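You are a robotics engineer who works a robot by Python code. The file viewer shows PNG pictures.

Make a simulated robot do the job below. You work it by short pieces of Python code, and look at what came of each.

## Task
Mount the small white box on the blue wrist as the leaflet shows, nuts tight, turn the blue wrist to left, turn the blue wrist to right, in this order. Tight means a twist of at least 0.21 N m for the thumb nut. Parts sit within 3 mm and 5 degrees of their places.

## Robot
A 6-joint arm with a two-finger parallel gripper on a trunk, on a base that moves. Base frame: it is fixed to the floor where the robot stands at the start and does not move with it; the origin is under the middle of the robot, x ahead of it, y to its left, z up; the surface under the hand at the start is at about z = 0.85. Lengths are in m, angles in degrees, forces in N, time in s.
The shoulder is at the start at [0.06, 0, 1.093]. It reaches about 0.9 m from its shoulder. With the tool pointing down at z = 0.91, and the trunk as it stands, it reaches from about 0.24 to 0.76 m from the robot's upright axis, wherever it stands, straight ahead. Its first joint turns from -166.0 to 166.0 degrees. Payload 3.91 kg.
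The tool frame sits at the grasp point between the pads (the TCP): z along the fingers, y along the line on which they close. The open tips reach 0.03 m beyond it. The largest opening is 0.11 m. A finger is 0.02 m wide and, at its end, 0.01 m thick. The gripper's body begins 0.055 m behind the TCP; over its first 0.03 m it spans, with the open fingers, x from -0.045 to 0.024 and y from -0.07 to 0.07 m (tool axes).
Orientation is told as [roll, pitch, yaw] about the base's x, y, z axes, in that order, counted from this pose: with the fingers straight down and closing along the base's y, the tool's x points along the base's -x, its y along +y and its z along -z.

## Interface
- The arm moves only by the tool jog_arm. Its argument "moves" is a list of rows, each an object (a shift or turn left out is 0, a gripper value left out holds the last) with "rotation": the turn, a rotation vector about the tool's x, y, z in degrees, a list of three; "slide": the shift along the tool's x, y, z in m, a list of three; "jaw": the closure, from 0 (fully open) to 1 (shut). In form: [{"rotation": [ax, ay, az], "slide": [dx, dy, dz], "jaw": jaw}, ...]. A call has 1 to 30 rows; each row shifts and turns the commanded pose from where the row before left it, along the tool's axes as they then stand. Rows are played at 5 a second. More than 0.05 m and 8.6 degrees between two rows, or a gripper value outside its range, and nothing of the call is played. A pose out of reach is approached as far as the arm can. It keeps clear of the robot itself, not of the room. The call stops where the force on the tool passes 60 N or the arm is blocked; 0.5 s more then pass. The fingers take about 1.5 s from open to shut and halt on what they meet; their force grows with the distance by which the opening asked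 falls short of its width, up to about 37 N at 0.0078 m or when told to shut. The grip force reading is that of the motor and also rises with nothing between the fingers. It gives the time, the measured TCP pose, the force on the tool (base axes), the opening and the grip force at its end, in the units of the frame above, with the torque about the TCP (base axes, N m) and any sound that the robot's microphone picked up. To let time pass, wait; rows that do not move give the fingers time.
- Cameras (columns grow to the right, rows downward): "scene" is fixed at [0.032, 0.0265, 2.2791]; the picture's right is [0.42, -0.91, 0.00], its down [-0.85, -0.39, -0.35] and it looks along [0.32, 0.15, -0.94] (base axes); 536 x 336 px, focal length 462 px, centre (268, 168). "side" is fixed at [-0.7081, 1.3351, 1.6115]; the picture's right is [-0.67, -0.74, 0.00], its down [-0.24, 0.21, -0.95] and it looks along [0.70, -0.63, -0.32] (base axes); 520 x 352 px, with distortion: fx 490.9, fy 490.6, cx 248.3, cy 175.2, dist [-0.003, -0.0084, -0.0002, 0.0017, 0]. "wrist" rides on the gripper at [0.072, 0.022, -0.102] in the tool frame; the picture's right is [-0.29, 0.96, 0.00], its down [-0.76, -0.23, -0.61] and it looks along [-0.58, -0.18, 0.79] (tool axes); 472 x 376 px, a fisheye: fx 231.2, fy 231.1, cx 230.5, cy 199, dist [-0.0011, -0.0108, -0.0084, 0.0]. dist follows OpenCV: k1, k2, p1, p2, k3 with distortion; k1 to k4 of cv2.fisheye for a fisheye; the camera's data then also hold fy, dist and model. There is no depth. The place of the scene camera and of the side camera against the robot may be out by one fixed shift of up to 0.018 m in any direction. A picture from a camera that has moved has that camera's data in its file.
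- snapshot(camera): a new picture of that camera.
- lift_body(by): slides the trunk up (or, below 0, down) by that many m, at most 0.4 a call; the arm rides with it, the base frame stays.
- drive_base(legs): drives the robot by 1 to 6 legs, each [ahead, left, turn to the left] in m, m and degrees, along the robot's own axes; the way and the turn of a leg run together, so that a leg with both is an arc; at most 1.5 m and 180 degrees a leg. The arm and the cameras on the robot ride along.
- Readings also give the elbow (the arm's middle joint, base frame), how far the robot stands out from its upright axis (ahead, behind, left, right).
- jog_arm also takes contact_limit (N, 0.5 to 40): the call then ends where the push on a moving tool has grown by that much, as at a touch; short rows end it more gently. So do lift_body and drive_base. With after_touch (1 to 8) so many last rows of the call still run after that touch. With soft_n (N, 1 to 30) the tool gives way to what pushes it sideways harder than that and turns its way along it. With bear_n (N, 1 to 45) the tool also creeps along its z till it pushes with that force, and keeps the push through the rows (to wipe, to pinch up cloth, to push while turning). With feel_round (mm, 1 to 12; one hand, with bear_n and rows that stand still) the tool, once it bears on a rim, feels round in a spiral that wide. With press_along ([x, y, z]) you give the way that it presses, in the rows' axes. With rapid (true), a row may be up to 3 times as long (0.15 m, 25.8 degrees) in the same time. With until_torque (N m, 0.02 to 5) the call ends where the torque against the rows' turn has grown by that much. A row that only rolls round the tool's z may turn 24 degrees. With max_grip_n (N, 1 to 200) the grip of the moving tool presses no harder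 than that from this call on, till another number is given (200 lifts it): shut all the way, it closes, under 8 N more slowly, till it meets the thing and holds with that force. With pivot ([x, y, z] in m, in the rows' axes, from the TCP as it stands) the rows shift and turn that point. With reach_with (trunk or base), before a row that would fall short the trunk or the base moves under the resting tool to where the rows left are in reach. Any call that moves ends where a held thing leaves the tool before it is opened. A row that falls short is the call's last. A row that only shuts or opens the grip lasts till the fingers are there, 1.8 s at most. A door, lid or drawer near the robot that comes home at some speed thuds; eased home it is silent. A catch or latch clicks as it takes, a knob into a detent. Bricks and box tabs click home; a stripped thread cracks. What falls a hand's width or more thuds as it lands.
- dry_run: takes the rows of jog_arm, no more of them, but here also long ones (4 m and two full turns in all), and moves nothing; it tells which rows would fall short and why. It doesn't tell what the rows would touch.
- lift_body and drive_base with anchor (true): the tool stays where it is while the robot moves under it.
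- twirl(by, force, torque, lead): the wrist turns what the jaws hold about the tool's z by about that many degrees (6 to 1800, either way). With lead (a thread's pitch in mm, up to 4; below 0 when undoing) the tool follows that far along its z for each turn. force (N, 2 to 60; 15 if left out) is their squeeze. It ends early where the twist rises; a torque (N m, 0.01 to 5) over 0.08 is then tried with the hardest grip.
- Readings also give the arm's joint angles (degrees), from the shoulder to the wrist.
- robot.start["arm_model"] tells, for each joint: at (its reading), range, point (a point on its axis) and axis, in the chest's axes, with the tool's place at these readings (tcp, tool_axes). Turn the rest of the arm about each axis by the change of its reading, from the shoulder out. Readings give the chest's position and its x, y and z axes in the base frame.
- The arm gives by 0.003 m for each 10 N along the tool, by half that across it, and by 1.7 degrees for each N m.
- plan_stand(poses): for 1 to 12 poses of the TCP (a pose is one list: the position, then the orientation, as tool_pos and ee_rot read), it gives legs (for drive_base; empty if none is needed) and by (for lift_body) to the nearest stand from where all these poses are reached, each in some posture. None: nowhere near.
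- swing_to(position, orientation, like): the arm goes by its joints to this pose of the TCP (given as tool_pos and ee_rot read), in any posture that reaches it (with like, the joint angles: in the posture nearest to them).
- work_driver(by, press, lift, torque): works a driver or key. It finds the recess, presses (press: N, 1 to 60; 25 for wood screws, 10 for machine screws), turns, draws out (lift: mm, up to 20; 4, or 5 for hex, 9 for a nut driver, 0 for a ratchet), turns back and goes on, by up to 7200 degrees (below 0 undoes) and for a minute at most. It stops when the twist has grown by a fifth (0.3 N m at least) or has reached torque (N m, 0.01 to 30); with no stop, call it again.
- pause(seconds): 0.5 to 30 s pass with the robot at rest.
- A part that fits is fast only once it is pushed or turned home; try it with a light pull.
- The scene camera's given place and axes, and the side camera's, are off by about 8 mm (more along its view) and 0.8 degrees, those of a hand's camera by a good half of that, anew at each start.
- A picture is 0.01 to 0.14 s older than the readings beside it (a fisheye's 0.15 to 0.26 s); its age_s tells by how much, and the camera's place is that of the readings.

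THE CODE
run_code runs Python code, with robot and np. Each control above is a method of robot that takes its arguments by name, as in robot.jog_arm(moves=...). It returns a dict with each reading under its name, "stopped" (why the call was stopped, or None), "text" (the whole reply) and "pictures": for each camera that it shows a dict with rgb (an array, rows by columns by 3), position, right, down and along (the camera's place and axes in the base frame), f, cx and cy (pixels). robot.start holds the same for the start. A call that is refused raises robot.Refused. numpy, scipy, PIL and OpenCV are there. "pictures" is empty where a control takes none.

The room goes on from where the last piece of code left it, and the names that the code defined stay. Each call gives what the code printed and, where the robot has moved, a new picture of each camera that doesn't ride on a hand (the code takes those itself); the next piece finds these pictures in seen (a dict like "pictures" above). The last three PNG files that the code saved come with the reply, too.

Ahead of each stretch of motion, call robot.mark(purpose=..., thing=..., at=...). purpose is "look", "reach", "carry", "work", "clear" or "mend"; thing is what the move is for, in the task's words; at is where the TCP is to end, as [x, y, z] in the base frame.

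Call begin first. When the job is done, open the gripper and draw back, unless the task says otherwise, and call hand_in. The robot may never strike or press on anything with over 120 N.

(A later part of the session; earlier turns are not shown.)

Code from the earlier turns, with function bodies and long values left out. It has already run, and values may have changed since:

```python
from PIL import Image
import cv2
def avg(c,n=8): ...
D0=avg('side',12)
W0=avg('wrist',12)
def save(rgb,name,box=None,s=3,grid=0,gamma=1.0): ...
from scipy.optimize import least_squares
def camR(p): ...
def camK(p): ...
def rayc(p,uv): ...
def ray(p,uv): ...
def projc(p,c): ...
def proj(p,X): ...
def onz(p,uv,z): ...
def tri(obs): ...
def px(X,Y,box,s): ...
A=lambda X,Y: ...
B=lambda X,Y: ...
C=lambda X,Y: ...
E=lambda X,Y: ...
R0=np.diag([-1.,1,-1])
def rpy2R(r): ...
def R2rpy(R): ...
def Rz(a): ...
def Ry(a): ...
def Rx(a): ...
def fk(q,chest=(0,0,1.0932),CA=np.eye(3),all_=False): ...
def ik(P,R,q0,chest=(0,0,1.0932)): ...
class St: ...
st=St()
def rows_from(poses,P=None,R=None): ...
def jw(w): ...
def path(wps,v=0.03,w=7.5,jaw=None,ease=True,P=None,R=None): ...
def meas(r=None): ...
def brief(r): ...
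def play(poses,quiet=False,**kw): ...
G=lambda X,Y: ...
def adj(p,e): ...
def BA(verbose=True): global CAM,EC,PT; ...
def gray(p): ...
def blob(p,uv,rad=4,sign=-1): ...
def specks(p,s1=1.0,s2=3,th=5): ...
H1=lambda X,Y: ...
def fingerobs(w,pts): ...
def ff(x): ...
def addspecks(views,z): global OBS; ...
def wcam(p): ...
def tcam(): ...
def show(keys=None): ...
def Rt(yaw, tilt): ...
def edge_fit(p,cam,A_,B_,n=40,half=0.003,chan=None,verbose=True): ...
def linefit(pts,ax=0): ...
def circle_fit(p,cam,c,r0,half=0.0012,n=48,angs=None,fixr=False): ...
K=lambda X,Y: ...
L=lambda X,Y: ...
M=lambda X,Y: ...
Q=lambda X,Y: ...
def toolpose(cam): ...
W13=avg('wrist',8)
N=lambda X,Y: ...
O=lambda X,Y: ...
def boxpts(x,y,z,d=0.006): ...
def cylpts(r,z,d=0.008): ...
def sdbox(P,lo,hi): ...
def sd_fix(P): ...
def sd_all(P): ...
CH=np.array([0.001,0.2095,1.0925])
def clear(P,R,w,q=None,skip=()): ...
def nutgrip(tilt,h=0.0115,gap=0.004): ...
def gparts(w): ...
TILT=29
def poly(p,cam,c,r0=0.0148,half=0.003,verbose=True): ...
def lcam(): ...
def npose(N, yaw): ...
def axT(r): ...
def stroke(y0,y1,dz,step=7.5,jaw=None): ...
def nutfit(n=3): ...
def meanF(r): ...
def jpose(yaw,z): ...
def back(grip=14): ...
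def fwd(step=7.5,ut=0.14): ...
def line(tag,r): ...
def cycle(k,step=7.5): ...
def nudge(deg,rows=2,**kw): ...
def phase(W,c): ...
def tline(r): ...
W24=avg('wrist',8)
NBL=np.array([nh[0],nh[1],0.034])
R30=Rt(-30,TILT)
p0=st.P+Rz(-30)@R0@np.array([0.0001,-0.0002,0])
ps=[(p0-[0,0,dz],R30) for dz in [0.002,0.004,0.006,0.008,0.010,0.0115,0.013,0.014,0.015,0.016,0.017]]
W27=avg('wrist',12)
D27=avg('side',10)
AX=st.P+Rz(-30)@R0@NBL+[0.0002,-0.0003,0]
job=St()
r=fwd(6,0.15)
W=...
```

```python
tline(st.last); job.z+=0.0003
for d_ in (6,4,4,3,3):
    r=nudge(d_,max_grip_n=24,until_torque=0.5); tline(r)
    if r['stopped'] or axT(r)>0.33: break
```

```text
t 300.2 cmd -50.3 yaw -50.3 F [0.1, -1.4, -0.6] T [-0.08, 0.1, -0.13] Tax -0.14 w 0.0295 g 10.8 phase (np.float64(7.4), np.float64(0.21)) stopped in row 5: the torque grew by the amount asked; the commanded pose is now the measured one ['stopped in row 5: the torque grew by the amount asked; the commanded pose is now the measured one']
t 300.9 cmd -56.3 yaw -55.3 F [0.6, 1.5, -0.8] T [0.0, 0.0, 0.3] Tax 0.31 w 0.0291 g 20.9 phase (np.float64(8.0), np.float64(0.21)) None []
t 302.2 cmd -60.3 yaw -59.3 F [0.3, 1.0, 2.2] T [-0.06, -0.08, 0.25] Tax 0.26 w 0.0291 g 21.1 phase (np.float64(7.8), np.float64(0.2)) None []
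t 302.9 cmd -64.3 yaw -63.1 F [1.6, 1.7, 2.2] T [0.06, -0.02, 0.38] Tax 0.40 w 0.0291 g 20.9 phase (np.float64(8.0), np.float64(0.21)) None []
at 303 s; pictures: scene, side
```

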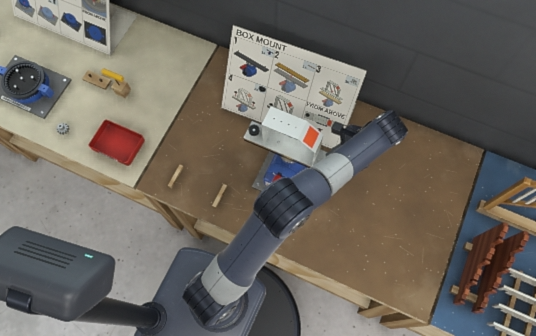

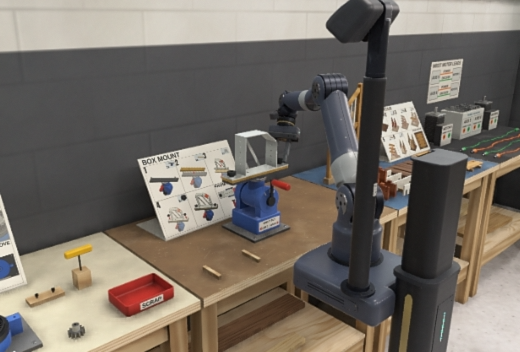

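```python
r=robot.pause(seconds=0.5); st.last=r; tline(r)
cS,cD,cW=CAM['S'],CAM['D'],CAM['W0']
print('hub',tri([(cS,A(377,545)),(cD,E(737,617)),(cW,G(682,428))]))
print('tickL',tri([(cS,A(315,468)),(cD,E(665,527))]))
print('tickR',tri([(cS,A(418,519)),(cD,E(768,495)),(cW,G(688,497))]))
print('tickC',tri([(cD,E(718,470)),(cW,G(742,497))]))
print('hend',tri([(cS,A(268,662)),(cD,E(940,452)),(cW,G(815,275)),(CAM['W10'],Q(300,545)),(wcam(W13),Q(862,225))]))
print('hroot',tri([(cS,A(350,492)),(cD,E(760,382)),(cW,G(810,505))]))
for uv in [Q(780,222),Q(787,262)]: print(onz(wcam(W13),uv,1.054))
save(W24['rgb'][85:165,0:80].transpose(1,0,2)[::-1],'a.png',None,12,0)
save(W0['rgb'],'b.png',(340,80,440,145),12,10); save(D0['rgb'],'c.png',(250,175,295,240),16,10)
```

```text
t 303.4 cmd -64.3 yaw -63.3 F [-0.1, 1.9, 3.0] T [0.22, -0.08, 0.31] Tax 0.32 w 0.0291 g 20.6 phase (np.float64(7.9), np.float64(0.21)) None ['mean force: [1.22, 1.8, 2.64]']
hub (array([0.4337, 0.1882, 0.982 ]), [array([-1.5, -0. ]), array([ 0.7, -0.1]), array([-1.1,  1.8])])
tickL (array([0.4429, 0.2125, 1.013 ]), [array([-0. ,  0.1]), array([-0.,  0.])])
tickR (array([0.4417, 0.171 , 1.0127]), [array([ 0.1, -0.2]), array([0.1, 0.1]), array([ 0.2, -0.1])])
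tickC (array([0.4421, 0.1897, 1.0234]), [array([0.5, 0.5]), array([0.8, 1.2])])
hend (array([0.3559, 0.192 , 1.0548]), [array([-0.6,  0.8]), array([-0.2, -0.1]), array([-0. ,  0.8]), array([0.5, 0.8]), array([-0.4,  0.3])])
hroot (array([0.4271, 0.191 , 1.0563]), [array([ 0.3, -0.3]), array([-0.,  0.]), array([ 0.2, -0.7])])
[0.3947 0.1825 1.054 ]
[0.3959 0.2029 1.054 ]
at 303 s; pictures: scene, side, a.png, b.png, c.png
```

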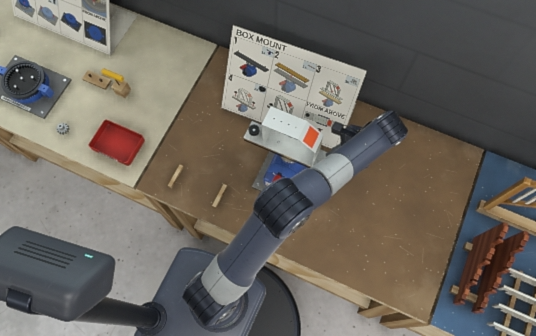

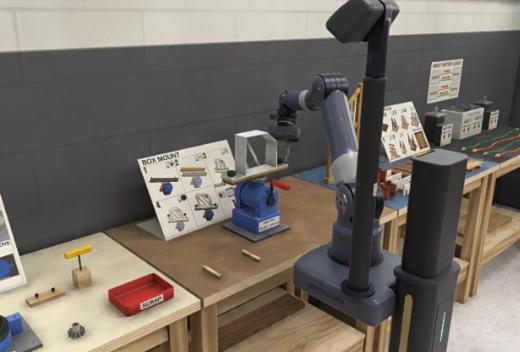

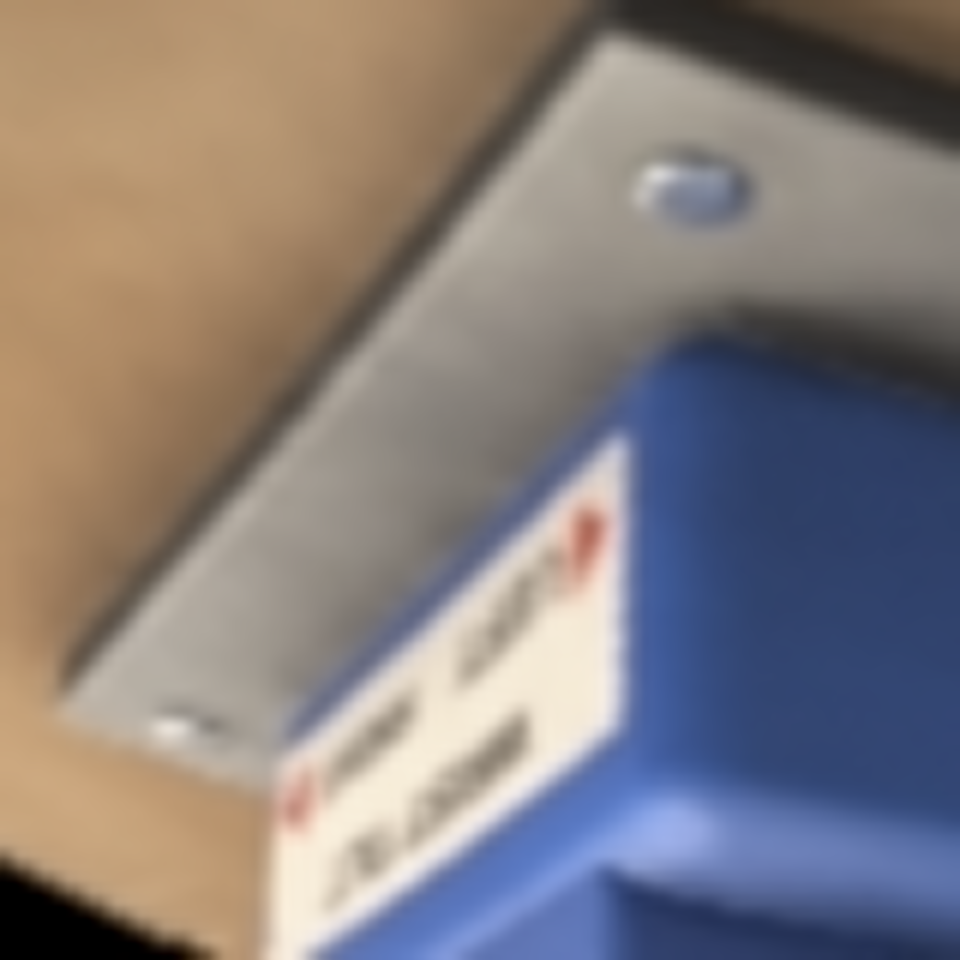

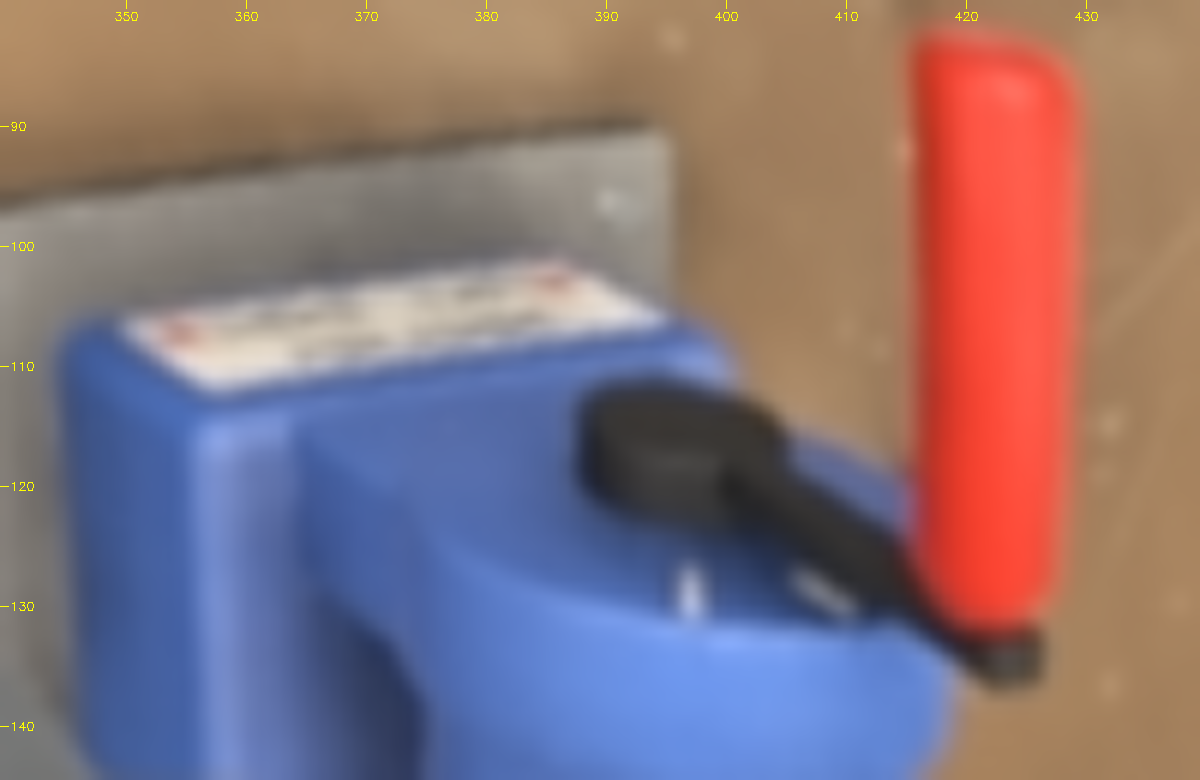

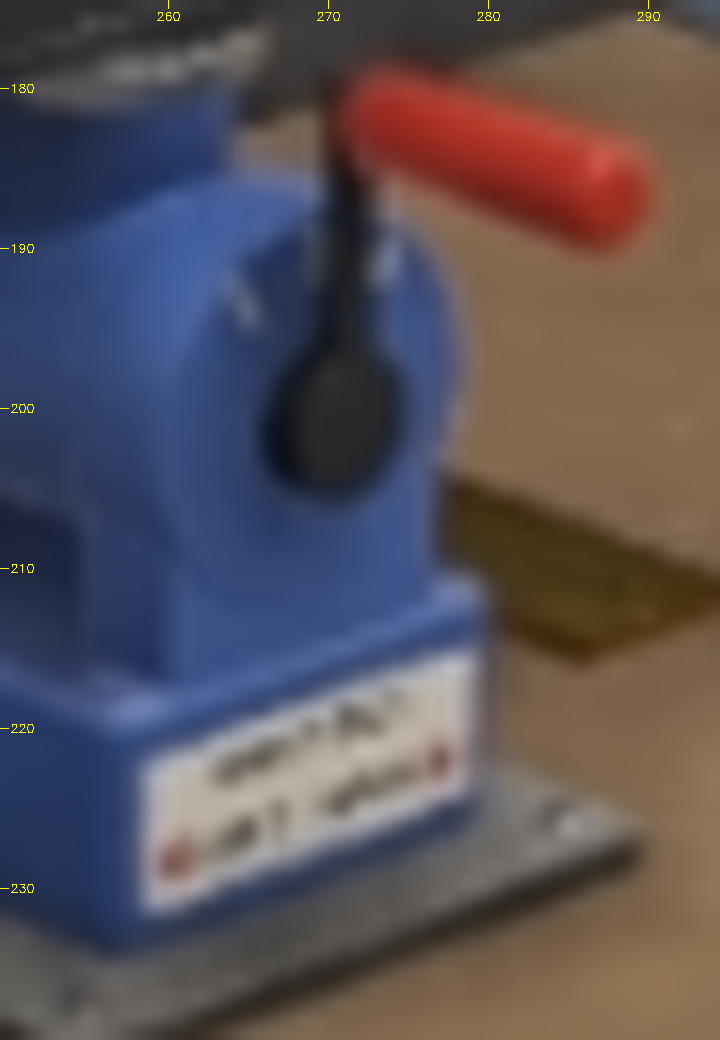

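```python
robot.mark(purpose='clear',thing='second thumb nut',at=list(st.P+[0,-0.04,0.025]))
r=play([(st.P,st.R,jw(0.046))],max_grip_n=200)
W28=avg('wrist',8)
wps=[(st.P+[0.0,-0.04,0.025],st.R),((0.42,0.03,1.145),Rt(-45,14)),((0.38,0.12,1.135),Rt(-15,2)),((0.386,0.1917,1.108),R0)]
ps=path(wps,v=0.033,w=7,jaw=jw(0.046))
q=st.last['joint angles']; cl=[]
for p,R,_ in ps[1:]:
    q,e=ik(p,R,q,CH); cl.append(clear(p,R,0.046,q)[0])
print(cl); assert min(cl)[0]>0.009
robot.mark(purpose='reach',thing='red handle of the blue wrist',at=[0.388,0.192,1.067])
r=play(ps)
W29=avg('wrist',8); D29=avg('side',10); S29=avg('scene',8)
save(W29['rgb'],'a.png',None,2.8,20); save(D29['rgb'],'c.png',(200,110,320,240),8,10,0.8); save(W28['rgb'],'b.png',(170,110,300,230),6,10,0.7)
c=wcam(W29); print(toolpose(c)[0])
print(linefit(edge_fit(W29,c,(0.365,0.2025,1.055),(0.41,0.2025,1.055),half=0.005)),linefit(edge_fit(W29,c,(0.365,0.181,1.055),(0.41,0.181,1.055),half=0.005)))
```

```text
t 304.5 pos [0.5168, 0.068, 1.1115] rot [0.1, 29.2, -63.8] F [0.9, 0.2, 0.1] T [0.01, 0.01, -0.02] w 0.0459 g 0.1 q [24.8, 42.7, 0.0, 57.5, 18.5, 102.6, 39.4] stop None
  > mean force: [0.12, 0.42, 0.17]
  > joints allow a turn about the tool's z of: [130.0, -210.0]
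  cmd [0.5162 0.0668 1.1128] [ -0.   29.  -64.3] chest [-0.0005, 0.2091, 1.0927]
[(0.0256, 'tips', 'plate'), (0.0318, 'tips', 'plate'), (0.034, 'tips', 'plate'), (0.0372, 'tips', 'plate'), (0.0404, 'body', 'box'), (0.0389, 'body', 'box'), (0.0293, 'body', 'box'), (0.019, 'body', 'box'), (0.0304, 'body', 'box'), (0.0368, 'tips', 'handle'), (0.0233, 'tips', 'handle'), (0.013, 'tips', 'handle'), (0.0115, 'tips', 'handle')]
t 308.3 pos [0.3873, 0.1908, 1.1076] rot [0.2, -0.2, 0.2] F [-0.4, 0.1, -1.0] T [-0.02, 0.0, -0.02] w 0.0459 g 0.0 q [3.4, 7.9, 0.0, 102.4, 0.3, 69.4, -3.8] stop None
  > joints allow a turn about the tool's z of: [170.0, -160.0]
  cmd [0.386  0.1917 1.108 ] [0. 0. 0.] chest [-0.0003, 0.2096, 1.0921]
[0.3848 0.1907 1.1071]
at 0.3875: 0.2025 slope 0.51 deg, mad 0.10 mm at 0.3875: 0.1799 slope 0.82 deg, mad 0.04 mm
at 308 s; pictures: scene, side, a.png, c.png, b.png
```

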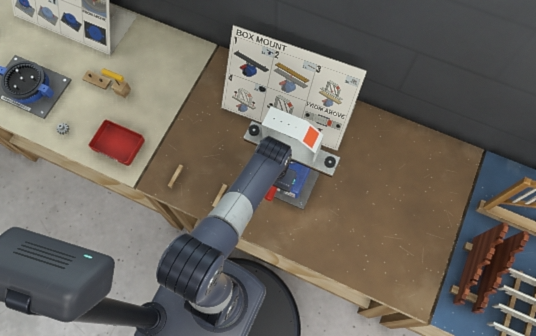

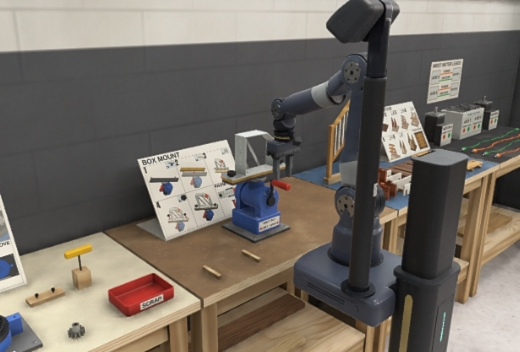

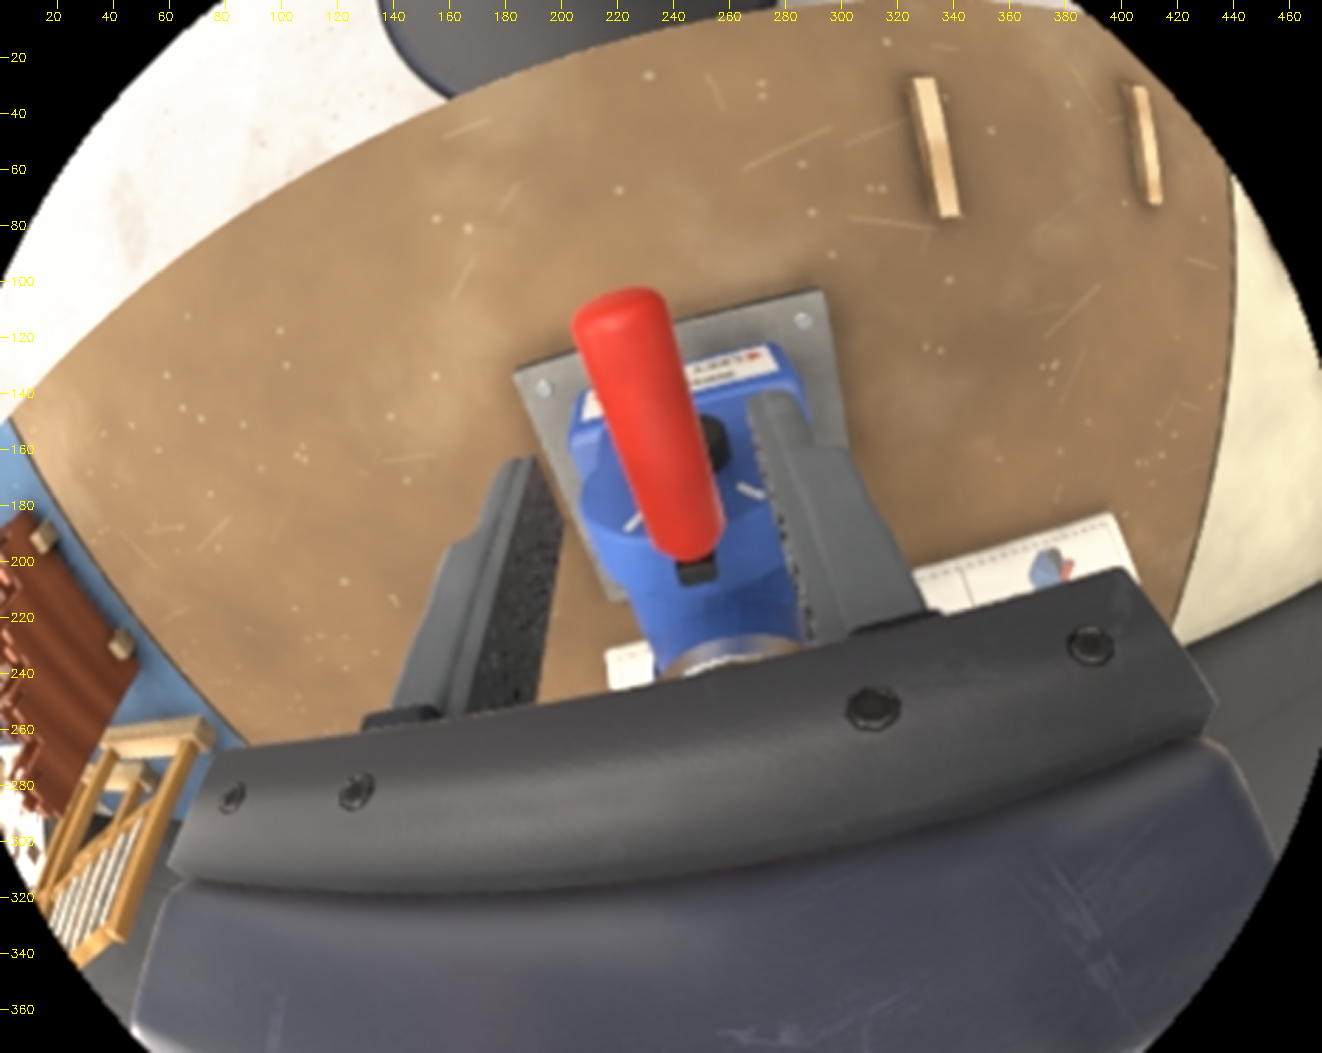

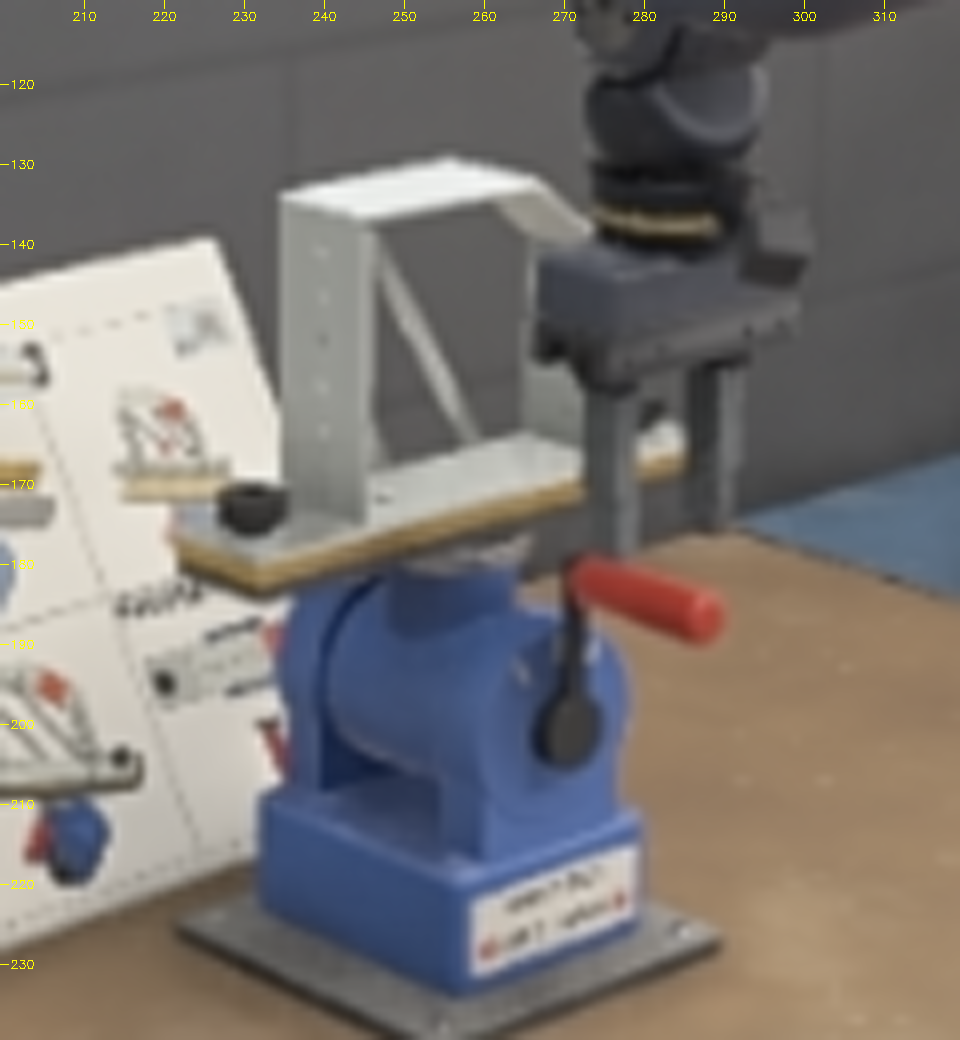

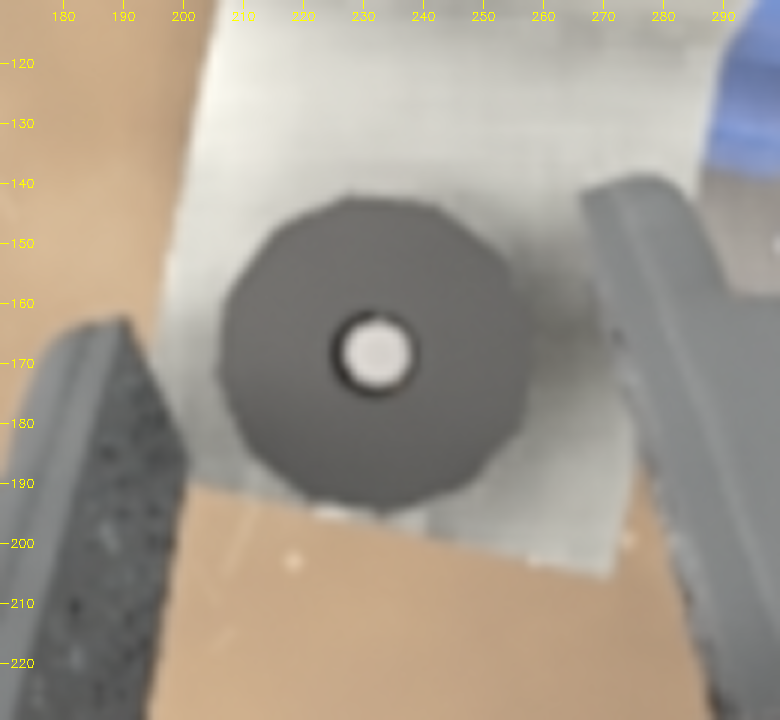

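```python
def onx(p,uv,x):
    o,d=ray(p,uv); return o+d*(x-o[0])/d[0]
for uv in [Q(738,485),Q(765,497),Q(641,512),Q(626,531)]: print(onx(c,uv,0.442))
print('hub side',onx(cD,E(737,617),0.429),onx(cD,E(730,615),0.433))
PH=np.array([0.388,0.1921,1.068])
r=play(path([(PH,R0)],v=0.02,jaw=jw(0.04))+[(PH,R0,1.0)],max_grip_n=20)
HUB=np.array([0.388,0.1921,0.9845])
def lev(a): # a: degrees to the left
    M_=Rx(-a); return HUB+M_@(PH-HUB),M_@R0,None
q=st.last['joint angles']
for a in (18,36,0,-18,-36):
    p,R,_=lev(a); q,e=ik(p,R,q,CH); print(a,np.round(q),np.round(fk(q,CH,all_=True)[2][5],3))
print(robot.dry_run(moves=rows_from([lev(a) for a in list(range(6,37,6))+list(range(30,-37,-6))]))['text'])
W30=avg('wrist',4); save(W30['rgb'],'a.png',(130,60,340,260),4,20)
```

```text
[0.442  0.2083 1.0059]
[0.442  0.2164 1.0176]
[0.442  0.1719 1.0081]
[0.442  0.1664 1.0179]
hub side [0.429  0.1962 0.985 ] [0.433  0.1951 0.9842]
t 310.7 pos [0.3873, 0.193, 1.0669] rot [0.2, -0.1, 0.2] F [1.3, 2.3, 1.6] T [0.04, 0.01, -0.03] w 0.0231 g 17.9 q [3.1, 11.6, 0.0, 106.2, 0.2, 62.1, -3.4] stop None
  > joints allow a turn about the tool's z of: [170.0, -160.0]
  cmd [0.388  0.1921 1.068 ] [0. 0. 0.] chest [-0.0002, 0.2099, 1.0921]
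18 [-12.  14.   0. 106. -19.  65.  21.] [0.388 0.281 1.259]
36 [-25.  22.   0. 104. -34.  74.  41.] [0.388 0.362 1.218]
0 [  3.  12.   0. 106.  -0.  62.  -3.] [0.388 0.192 1.273]
-18 [ 18.  15.   0. 104.  19.  67. -26.] [0.388 0.103 1.259]
-36 [ 30.  24.   0. 102.  32.  77. -43.] [0.388 0.022 1.218]
every row is in reach
at 311 s; pictures: scene, side, a.png
```

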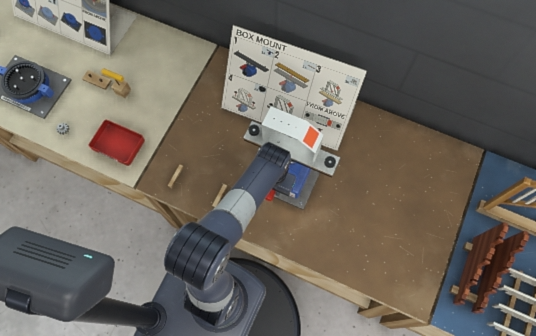

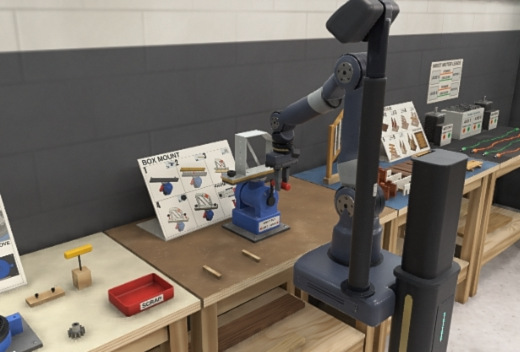

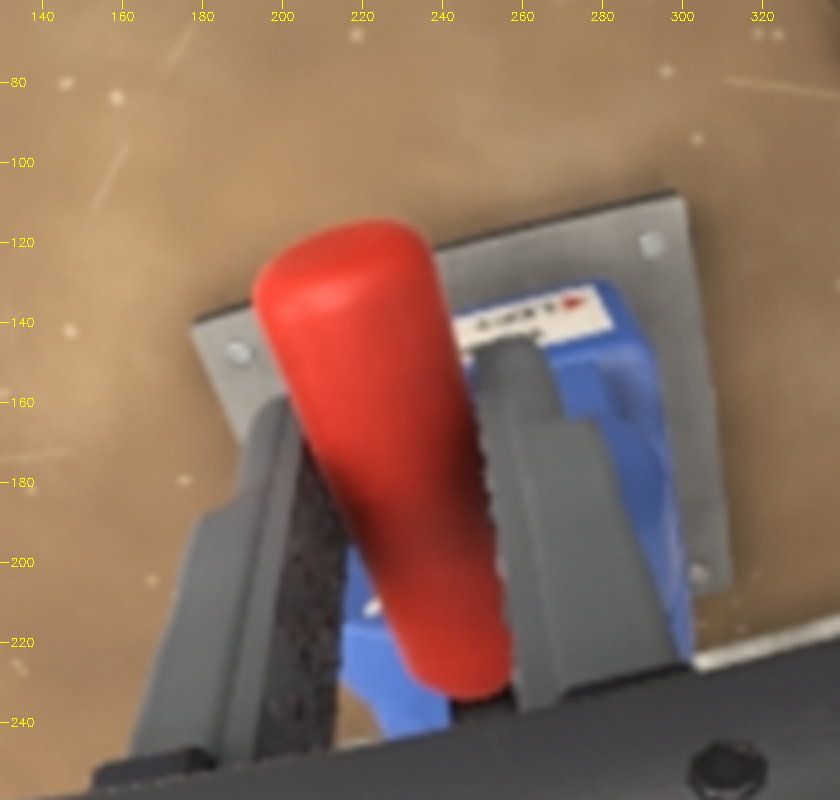

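```python
HUB=np.array([0.388,0.1921,0.9835])
robot.mark(purpose='work',thing='blue wrist, to left',at=list(lev(35)[0]))
r=play([lev(a) for a in (2,6,11,16,21,26,30,33,35)],contact_limit=35)
def wrist_angle(Dp,Sp,a,name='c.png'):
    box=(180,110,320,240); s=8
    save(Dp['rgb'],name,box,s,10,0.8); im=np.array(Image.open(name))
    H=np.array([0.51,0.1915,0.9835])
    pts=[(0.483,0.327,1.0785),(0.54,0.327,1.0785),(0.483,0.0565,1.0785),(0.483,0.2655,1.215),(0.54,0.2655,1.215),(0.483,0.1165,1.1755),(0.356,0.1915,1.055)]
    for p in pts:
        uv=proj(cD,H+Rx(-a)@(np.array(p)-H)); cv2.circle(im,(int((uv[0]-box[0]+.5)*s),int((uv[1]-box[1]+.5)*s)),4,(0,255,0),1)
    Image.fromarray(im).save(name)
D31=avg('side',8); S31=avg('scene',8); W31=avg('wrist',6); wrist_angle(D31,S31,35); save(W31['rgb'],'a.png',(130,60,340,260),4,20)
```

```text
t 313.5 pos [0.3866, 0.2383, 1.0532] rot [-35.5, 0.0, 0.3] F [0.9, -4.0, 5.8] T [-0.34, 0.03, 0.04] w 0.0231 g 17.8 q [-24.5, 21.4, 0.0, 104.7, -33.6, 73.2, 39.7] stop None
  > joints allow a turn about the tool's z of: [130.0, -210.0]
  cmd [0.388  0.2406 1.0527] [-35.   0.   0.] chest [-0.0004, 0.2096, 1.0922]
at 313 s; pictures: scene, side, c.png, a.png
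```

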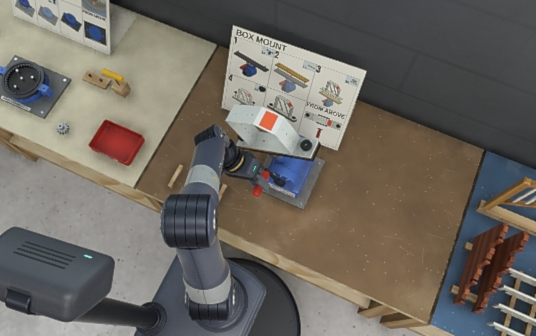

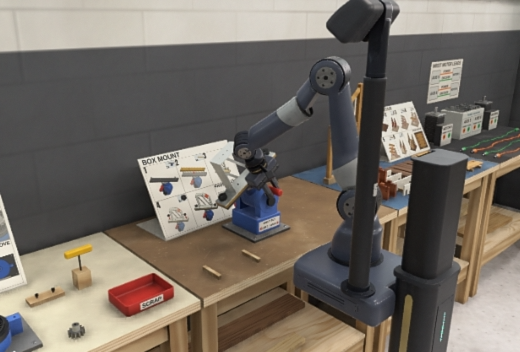

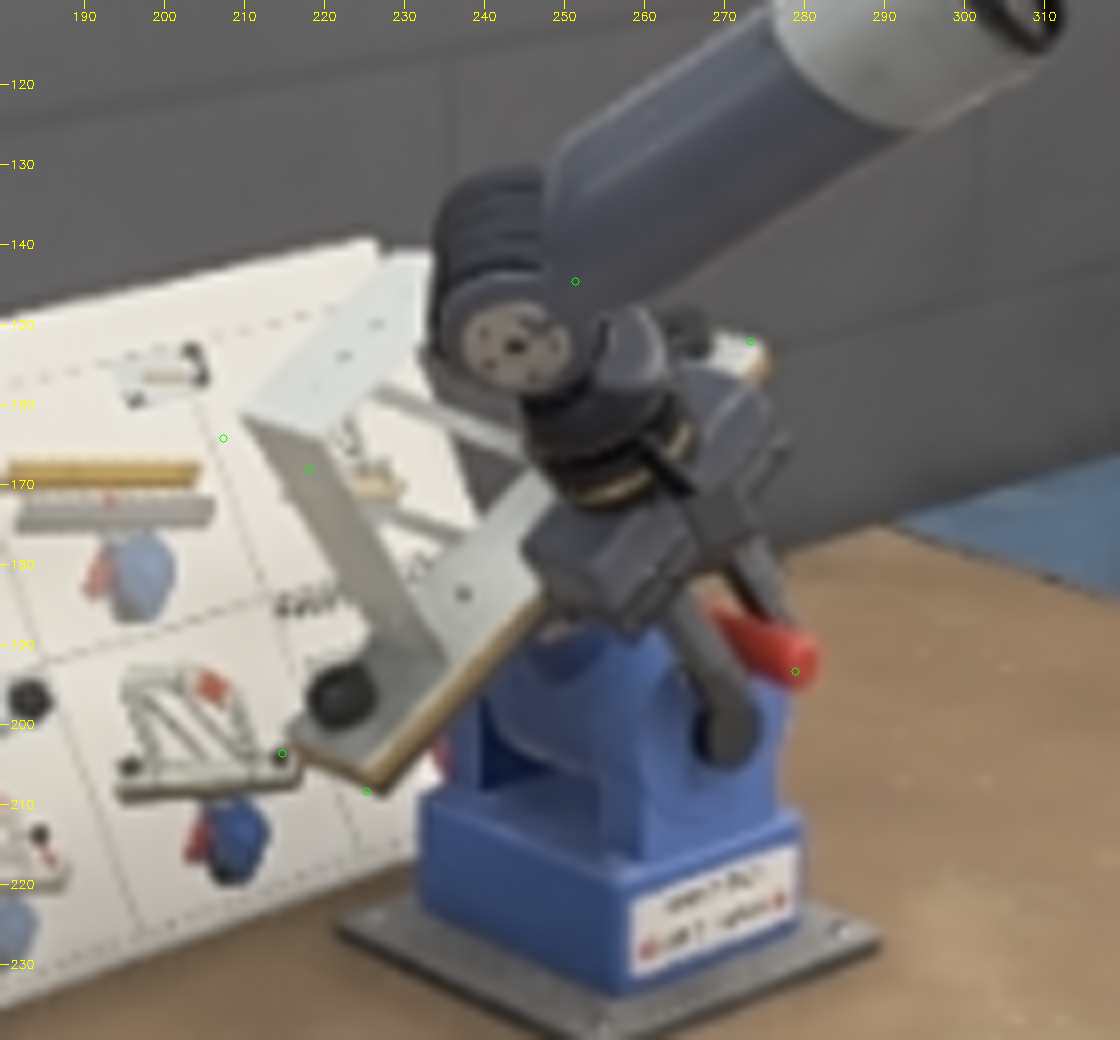

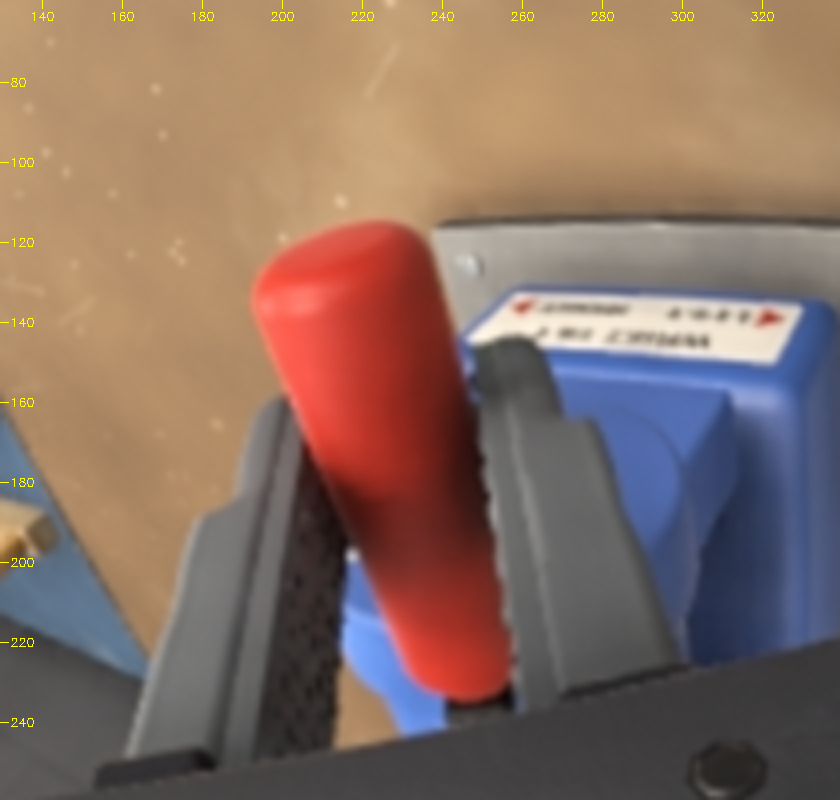

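```python
T_=lambda X,Y:px(X,Y,(180,110),8); U_=lambda X,Y:px(X,Y,(200,110),8)
pairs=[(U_(281,193),T_(239,413),0.539),(U_(366,219),T_(322,437),0.483),(U_(262,565),T_(374,775),0.483),(U_(176,530),T_(290,738),0.54),(U_(706,622),T_(802,661),0.356),(px(735,742,(215,90),10),T_(764,345),0.483)]
P0=np.array([onx(cD,a,x) for a,b,x in pairs]); P1=np.array([onx(cD,b,x) for a,b,x in pairs]); print(P0,P1)
s=least_squares(lambda x:(((P0-[0,x[1],x[2]])@Rx(-x[0]).T+[0,x[1],x[2]])-P1)[:,1:].ravel()*1000,[32,0.19,0.98]); print(s.x,s.fun)
save(D31['rgb'],'a.png',(250,175,295,220),20,10,0.7)
```

```text
[[0.539  0.2671 1.2163]
 [0.483  0.2686 1.2155]
 [0.483  0.326  1.0767]
 [0.54   0.3258 1.0779]
 [0.356  0.1911 1.0539]
 [0.483  0.0576 1.0805]] [[0.539  0.3772 1.1403]
 [0.483  0.3783 1.1429]
 [0.483  0.353  0.9898]
 [0.54   0.3526 0.9896]
 [0.356  0.2288 1.0457]
 [0.483  0.1268 1.1354]]
[31.9606  0.1904  0.9863] [-0.0194  0.5948 -0.2489 -3.5196  0.346   1.4679  1.1555  2.7194 -2.0617
 -2.4079  0.8285  1.1454]
at 313 s; pictures: a.png
```

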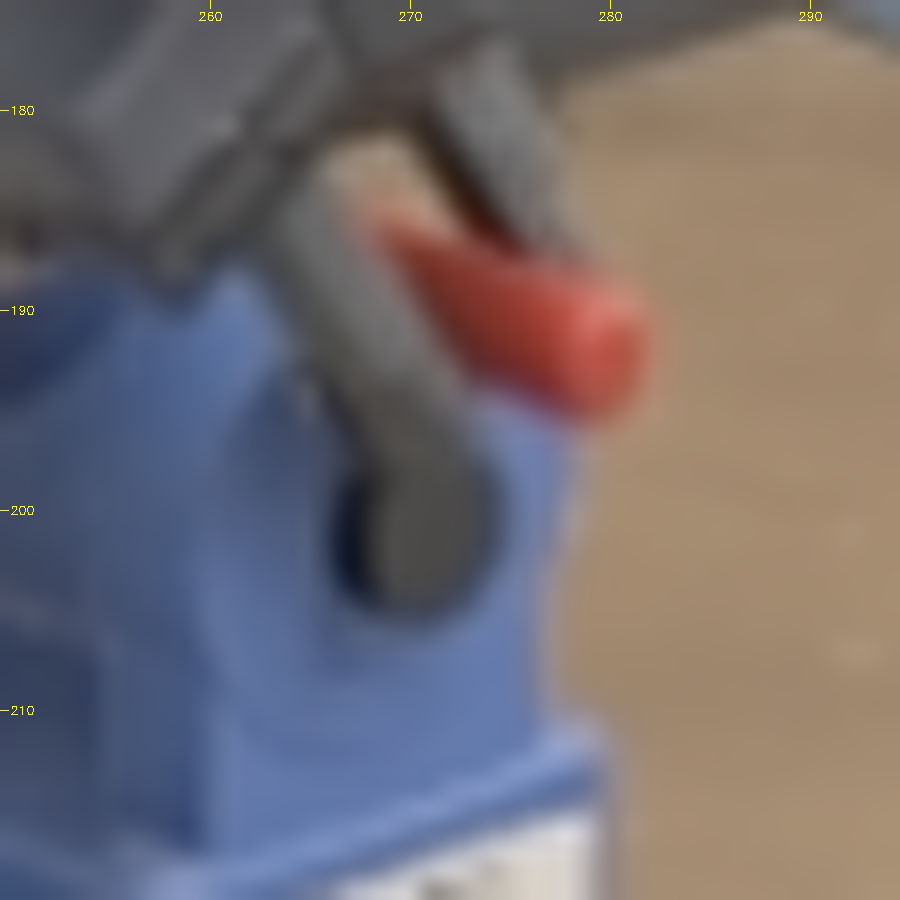

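```python
r=play([lev(a) for a in (36.5,38,39.5,41,42.5)],contact_limit=7)
D32=avg('side',8); wrist_angle(D32,None,35)
def hubT(r):
    P,R=meas(r); return (np.array(r['ft_torque'])+np.cross(P-HUB,r['contact_force']))[0]
print('torque about hub',hubT(r))
```

```text
t 315.0 pos [0.3885, 0.2445, 1.0509] rot [-40.7, -0.1, 0.7] F [1.7, -1.2, 0.4] T [-0.16, -0.06, -0.01] w 0.0229 g 17.8 q [-27.2, 24.1, 0.0, 104.2, -36.9, 76.1, 43.7] stop stopped in row 5: the force on the tool changed by as much as was asked; the commanded pose now lies on the row's line, as far along as the tool got
  > joints allow a turn about the tool's z of: [120.0, -210.0]
  > stopped in row 5: the force on the tool changed by as much as was asked; the commanded pose now lies on the row's line, as far along as the tool got
  cmd [0.3885 0.2445 1.0509] [-40.7  -0.1   0.7] chest [-0.0001, 0.2099, 1.092]
torque about hub -0.058160000000000114
at 315 s; pictures: scene, side, c.png
```

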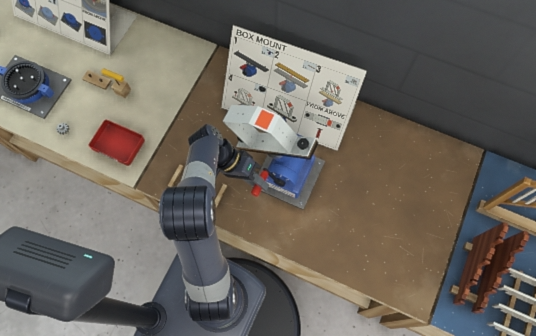

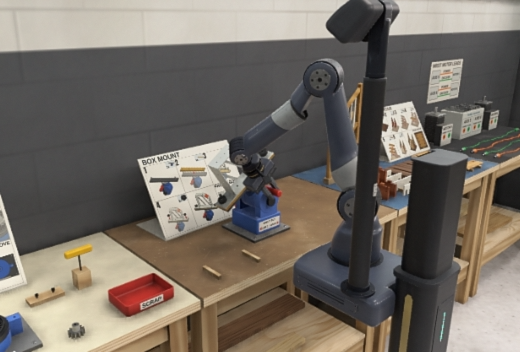

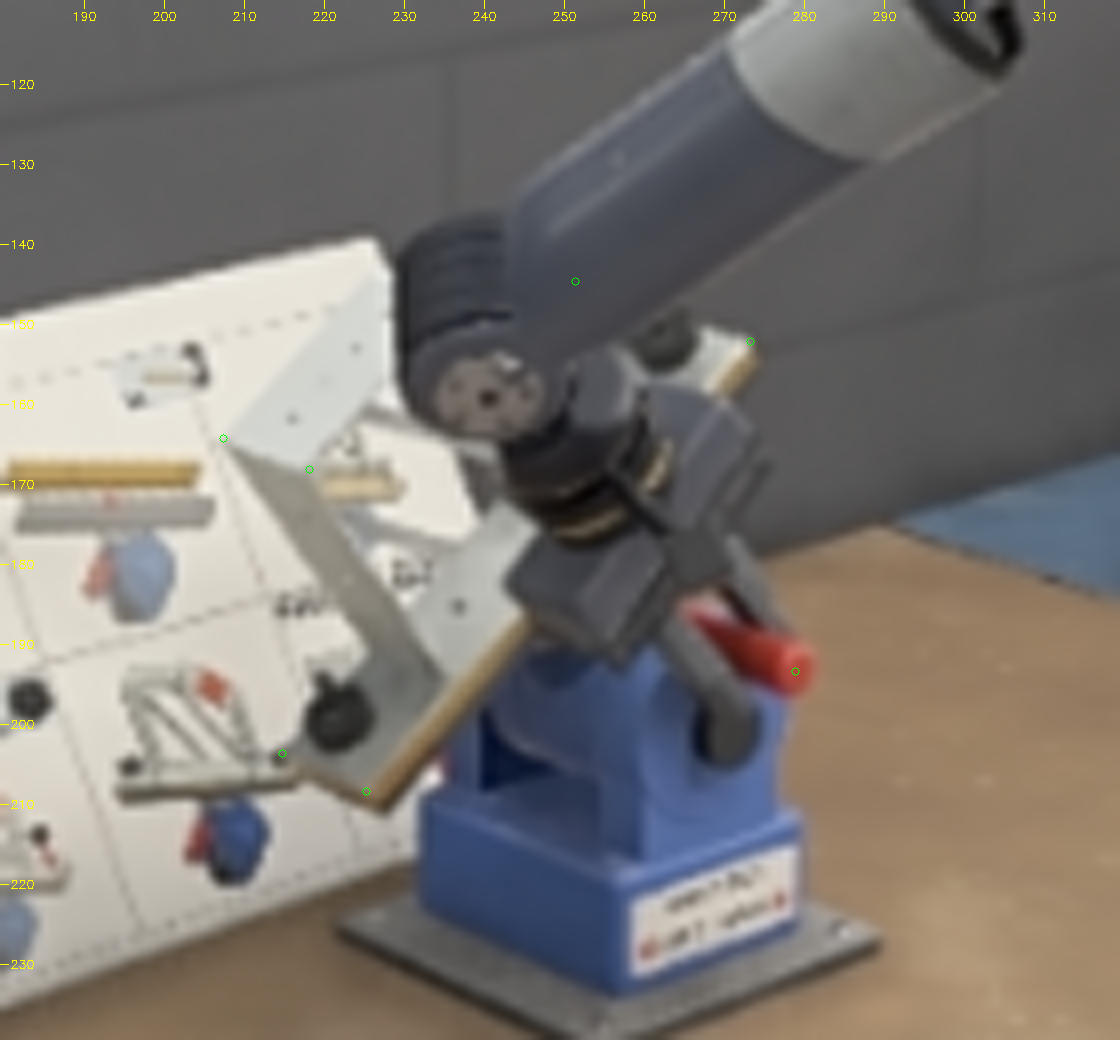

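```python
r=robot.pause(seconds=1.2); st.last=r; brief(r)
st.P=np.array([0.388,0.2445,1.0509]); st.R=Rx(-40.3)@R0
HUB=np.array([0.388,0.1928,0.9803]); Hc=st.P+st.R[:,2]*0.012
a0=np.degrees(np.arctan2(Hc[1]-HUB[1],Hc[2]-HUB[2])); print(a0,np.linalg.norm(Hc-HUB))
def lev2(a):
    h=HUB+Rx(-(a-a0))@(Hc-HUB); roll=a+(40.3-a0)*np.clip((a+35)/(a0+35),0,1); R=Rx(-roll)@R0
    return h-R[:,2]*0.012,R,None
robot.mark(purpose='work',thing='blue wrist, to right',at=list(lev2(-35)[0]))
r=play([lev2(a) for a in (33,29,24,18,12,6,0,-6,-12,-18,-24,-28,-31)],contact_limit=35)
print(hubT(r))
if not r['stopped']:
    r=play([lev2(a) for a in (-32.5,-34,-35.5,-37,-38.5,-40)],contact_limit=7); print(hubT(r))
D33=avg('side',8); wrist_angle(D33,None,-35)
```

```text
t 316.2 pos [0.3885, 0.2445, 1.0509] rot [-40.7, -0.1, 0.7] F [1.1, -0.7, 1.5] T [0.02, -0.03, -0.04] w 0.0229 g 17.8 q [-27.2, 24.1, 0.0, 104.2, -36.9, 76.1, 43.7] stop None
  > mean force: [1.65, -1.5, 1.67]
35.566752783546924 0.07554103536321868
t 320.8 pos [0.3864, 0.1494, 1.0529] rot [30.5, 0.1, 0.1] F [-0.8, 6.5, -0.1] T [0.2, 0.04, -0.06] w 0.0232 g 18.5 q [26.6, 21.3, 0.0, 102.6, 28.3, 73.0, -39.3] stop None
  > joints allow a turn about the tool's z of: [210.0, -130.0]
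  cmd [0.388  0.1478 1.0554] [30.7317  0.      0.    ] chest [-0.0003, 0.2098, 1.0922]
-0.26755999999999996
t 322.5 pos [0.3873, 0.1437, 1.0491] rot [37.4, 0.1, 0.1] F [-0.1, 6.0, -0.2] T [-0.07, -0.01, -0.01] w 0.023 g 18.0 q [30.2, 24.9, 0.0, 101.3, 32.5, 77.2, -44.4] stop stopped in row 6: the force on the tool changed by as much as was asked; the commanded pose now lies on the row's line, as far along as the tool got
  > joints allow a turn about the tool's z of: [210.0, -120.0]
  > stopped in row 6: the force on the tool changed by as much as was asked; the commanded pose now lies on the row's line, as far along as the tool got
  cmd [0.3873 0.1437 1.0491] [37.4  0.1  0.1] chest [-0.0002, 0.2098, 1.0921]
-0.47297999999999984
at 322 s; pictures: scene, side, c.png
```

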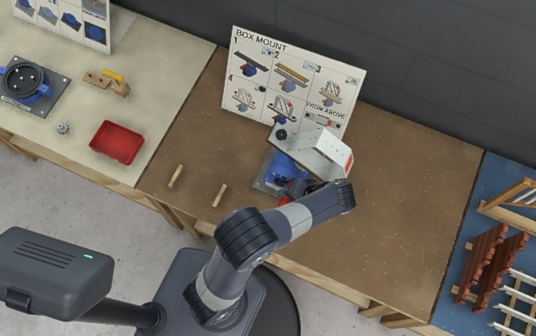

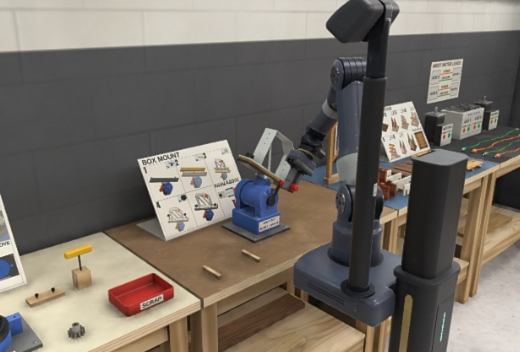

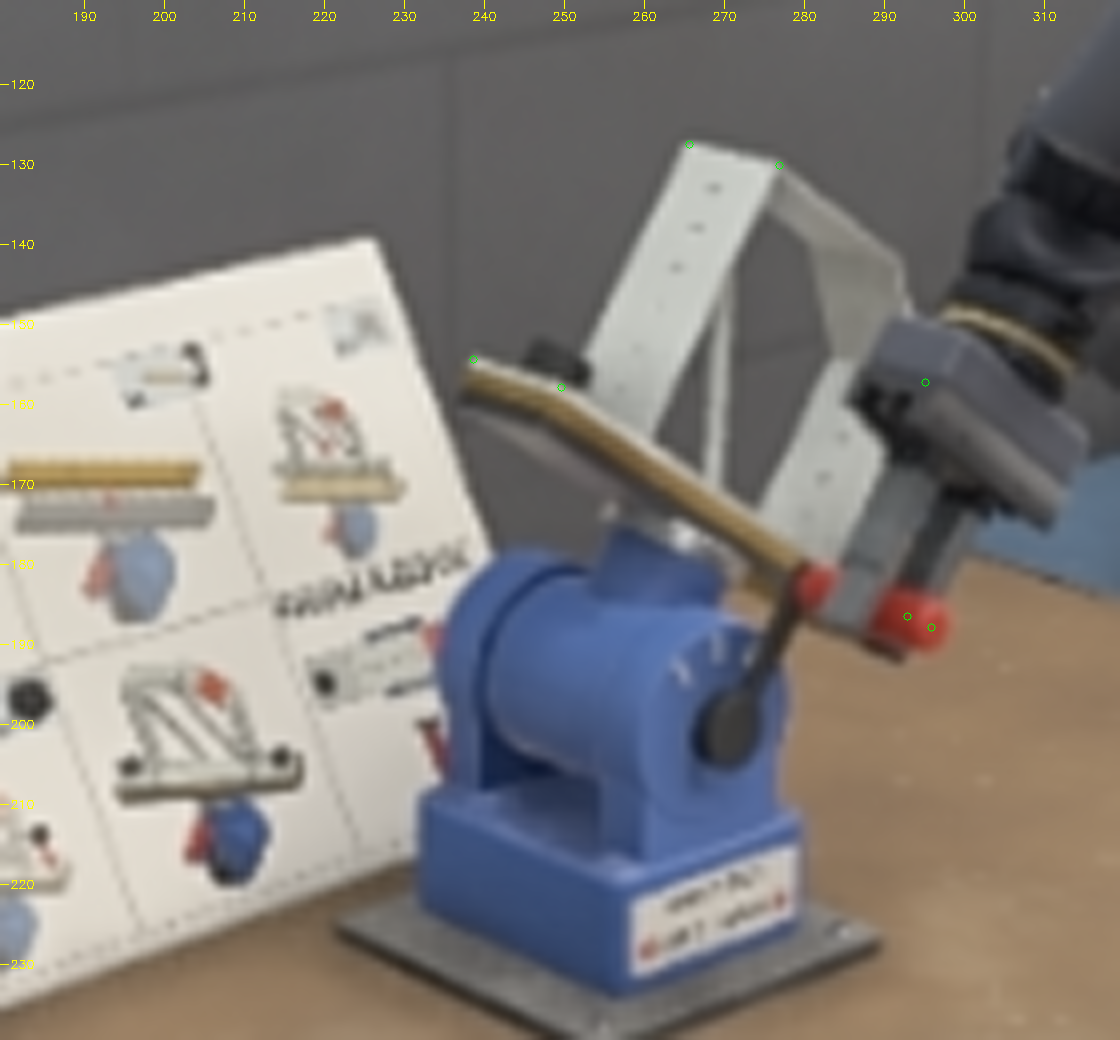

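```python
Pe=np.array([0.345,0.06,1.16])
robot.mark(purpose='clear',thing='red handle of the blue wrist',at=list(Pe))
ps=[(st.P,st.R,jw(0.05))]+path([(st.P-st.R[:,2]*0.05+[-0.005,0,0],st.R),(Pe,Rx(20)@R0)],v=0.028,jaw=jw(0.08))
r=play(ps,max_grip_n=200)
r=robot.pause(seconds=1.0)
D34=avg('side',12); S34=avg('scene',12); W34=avg('wrist',6); wrist_angle(D34,None,-35); save(S34['rgb'],'b.png',(160,85,380,225),5.5,0); save(W34['rgb'],'a.png',None,2.5)
```

```text
t 326.1 pos [0.3463, 0.0554, 1.1604] rot [20.6, 0.0, 0.1] F [-0.1, 0.0, 0.7] T [-0.02, -0.04, 0.01] w 0.0799 g 0.0 q [38.3, 11.3, 0.0, 91.3, 16.0, 90.5, -40.0] stop None
  > joints allow a turn about the tool's z of: [210.0, -130.0]
  cmd [0.345 0.06  1.16 ] [20.  0.  0.] chest [-0.0004, 0.2092, 1.0921]
at 327 s; pictures: scene, side, c.png, b.png, a.png
```

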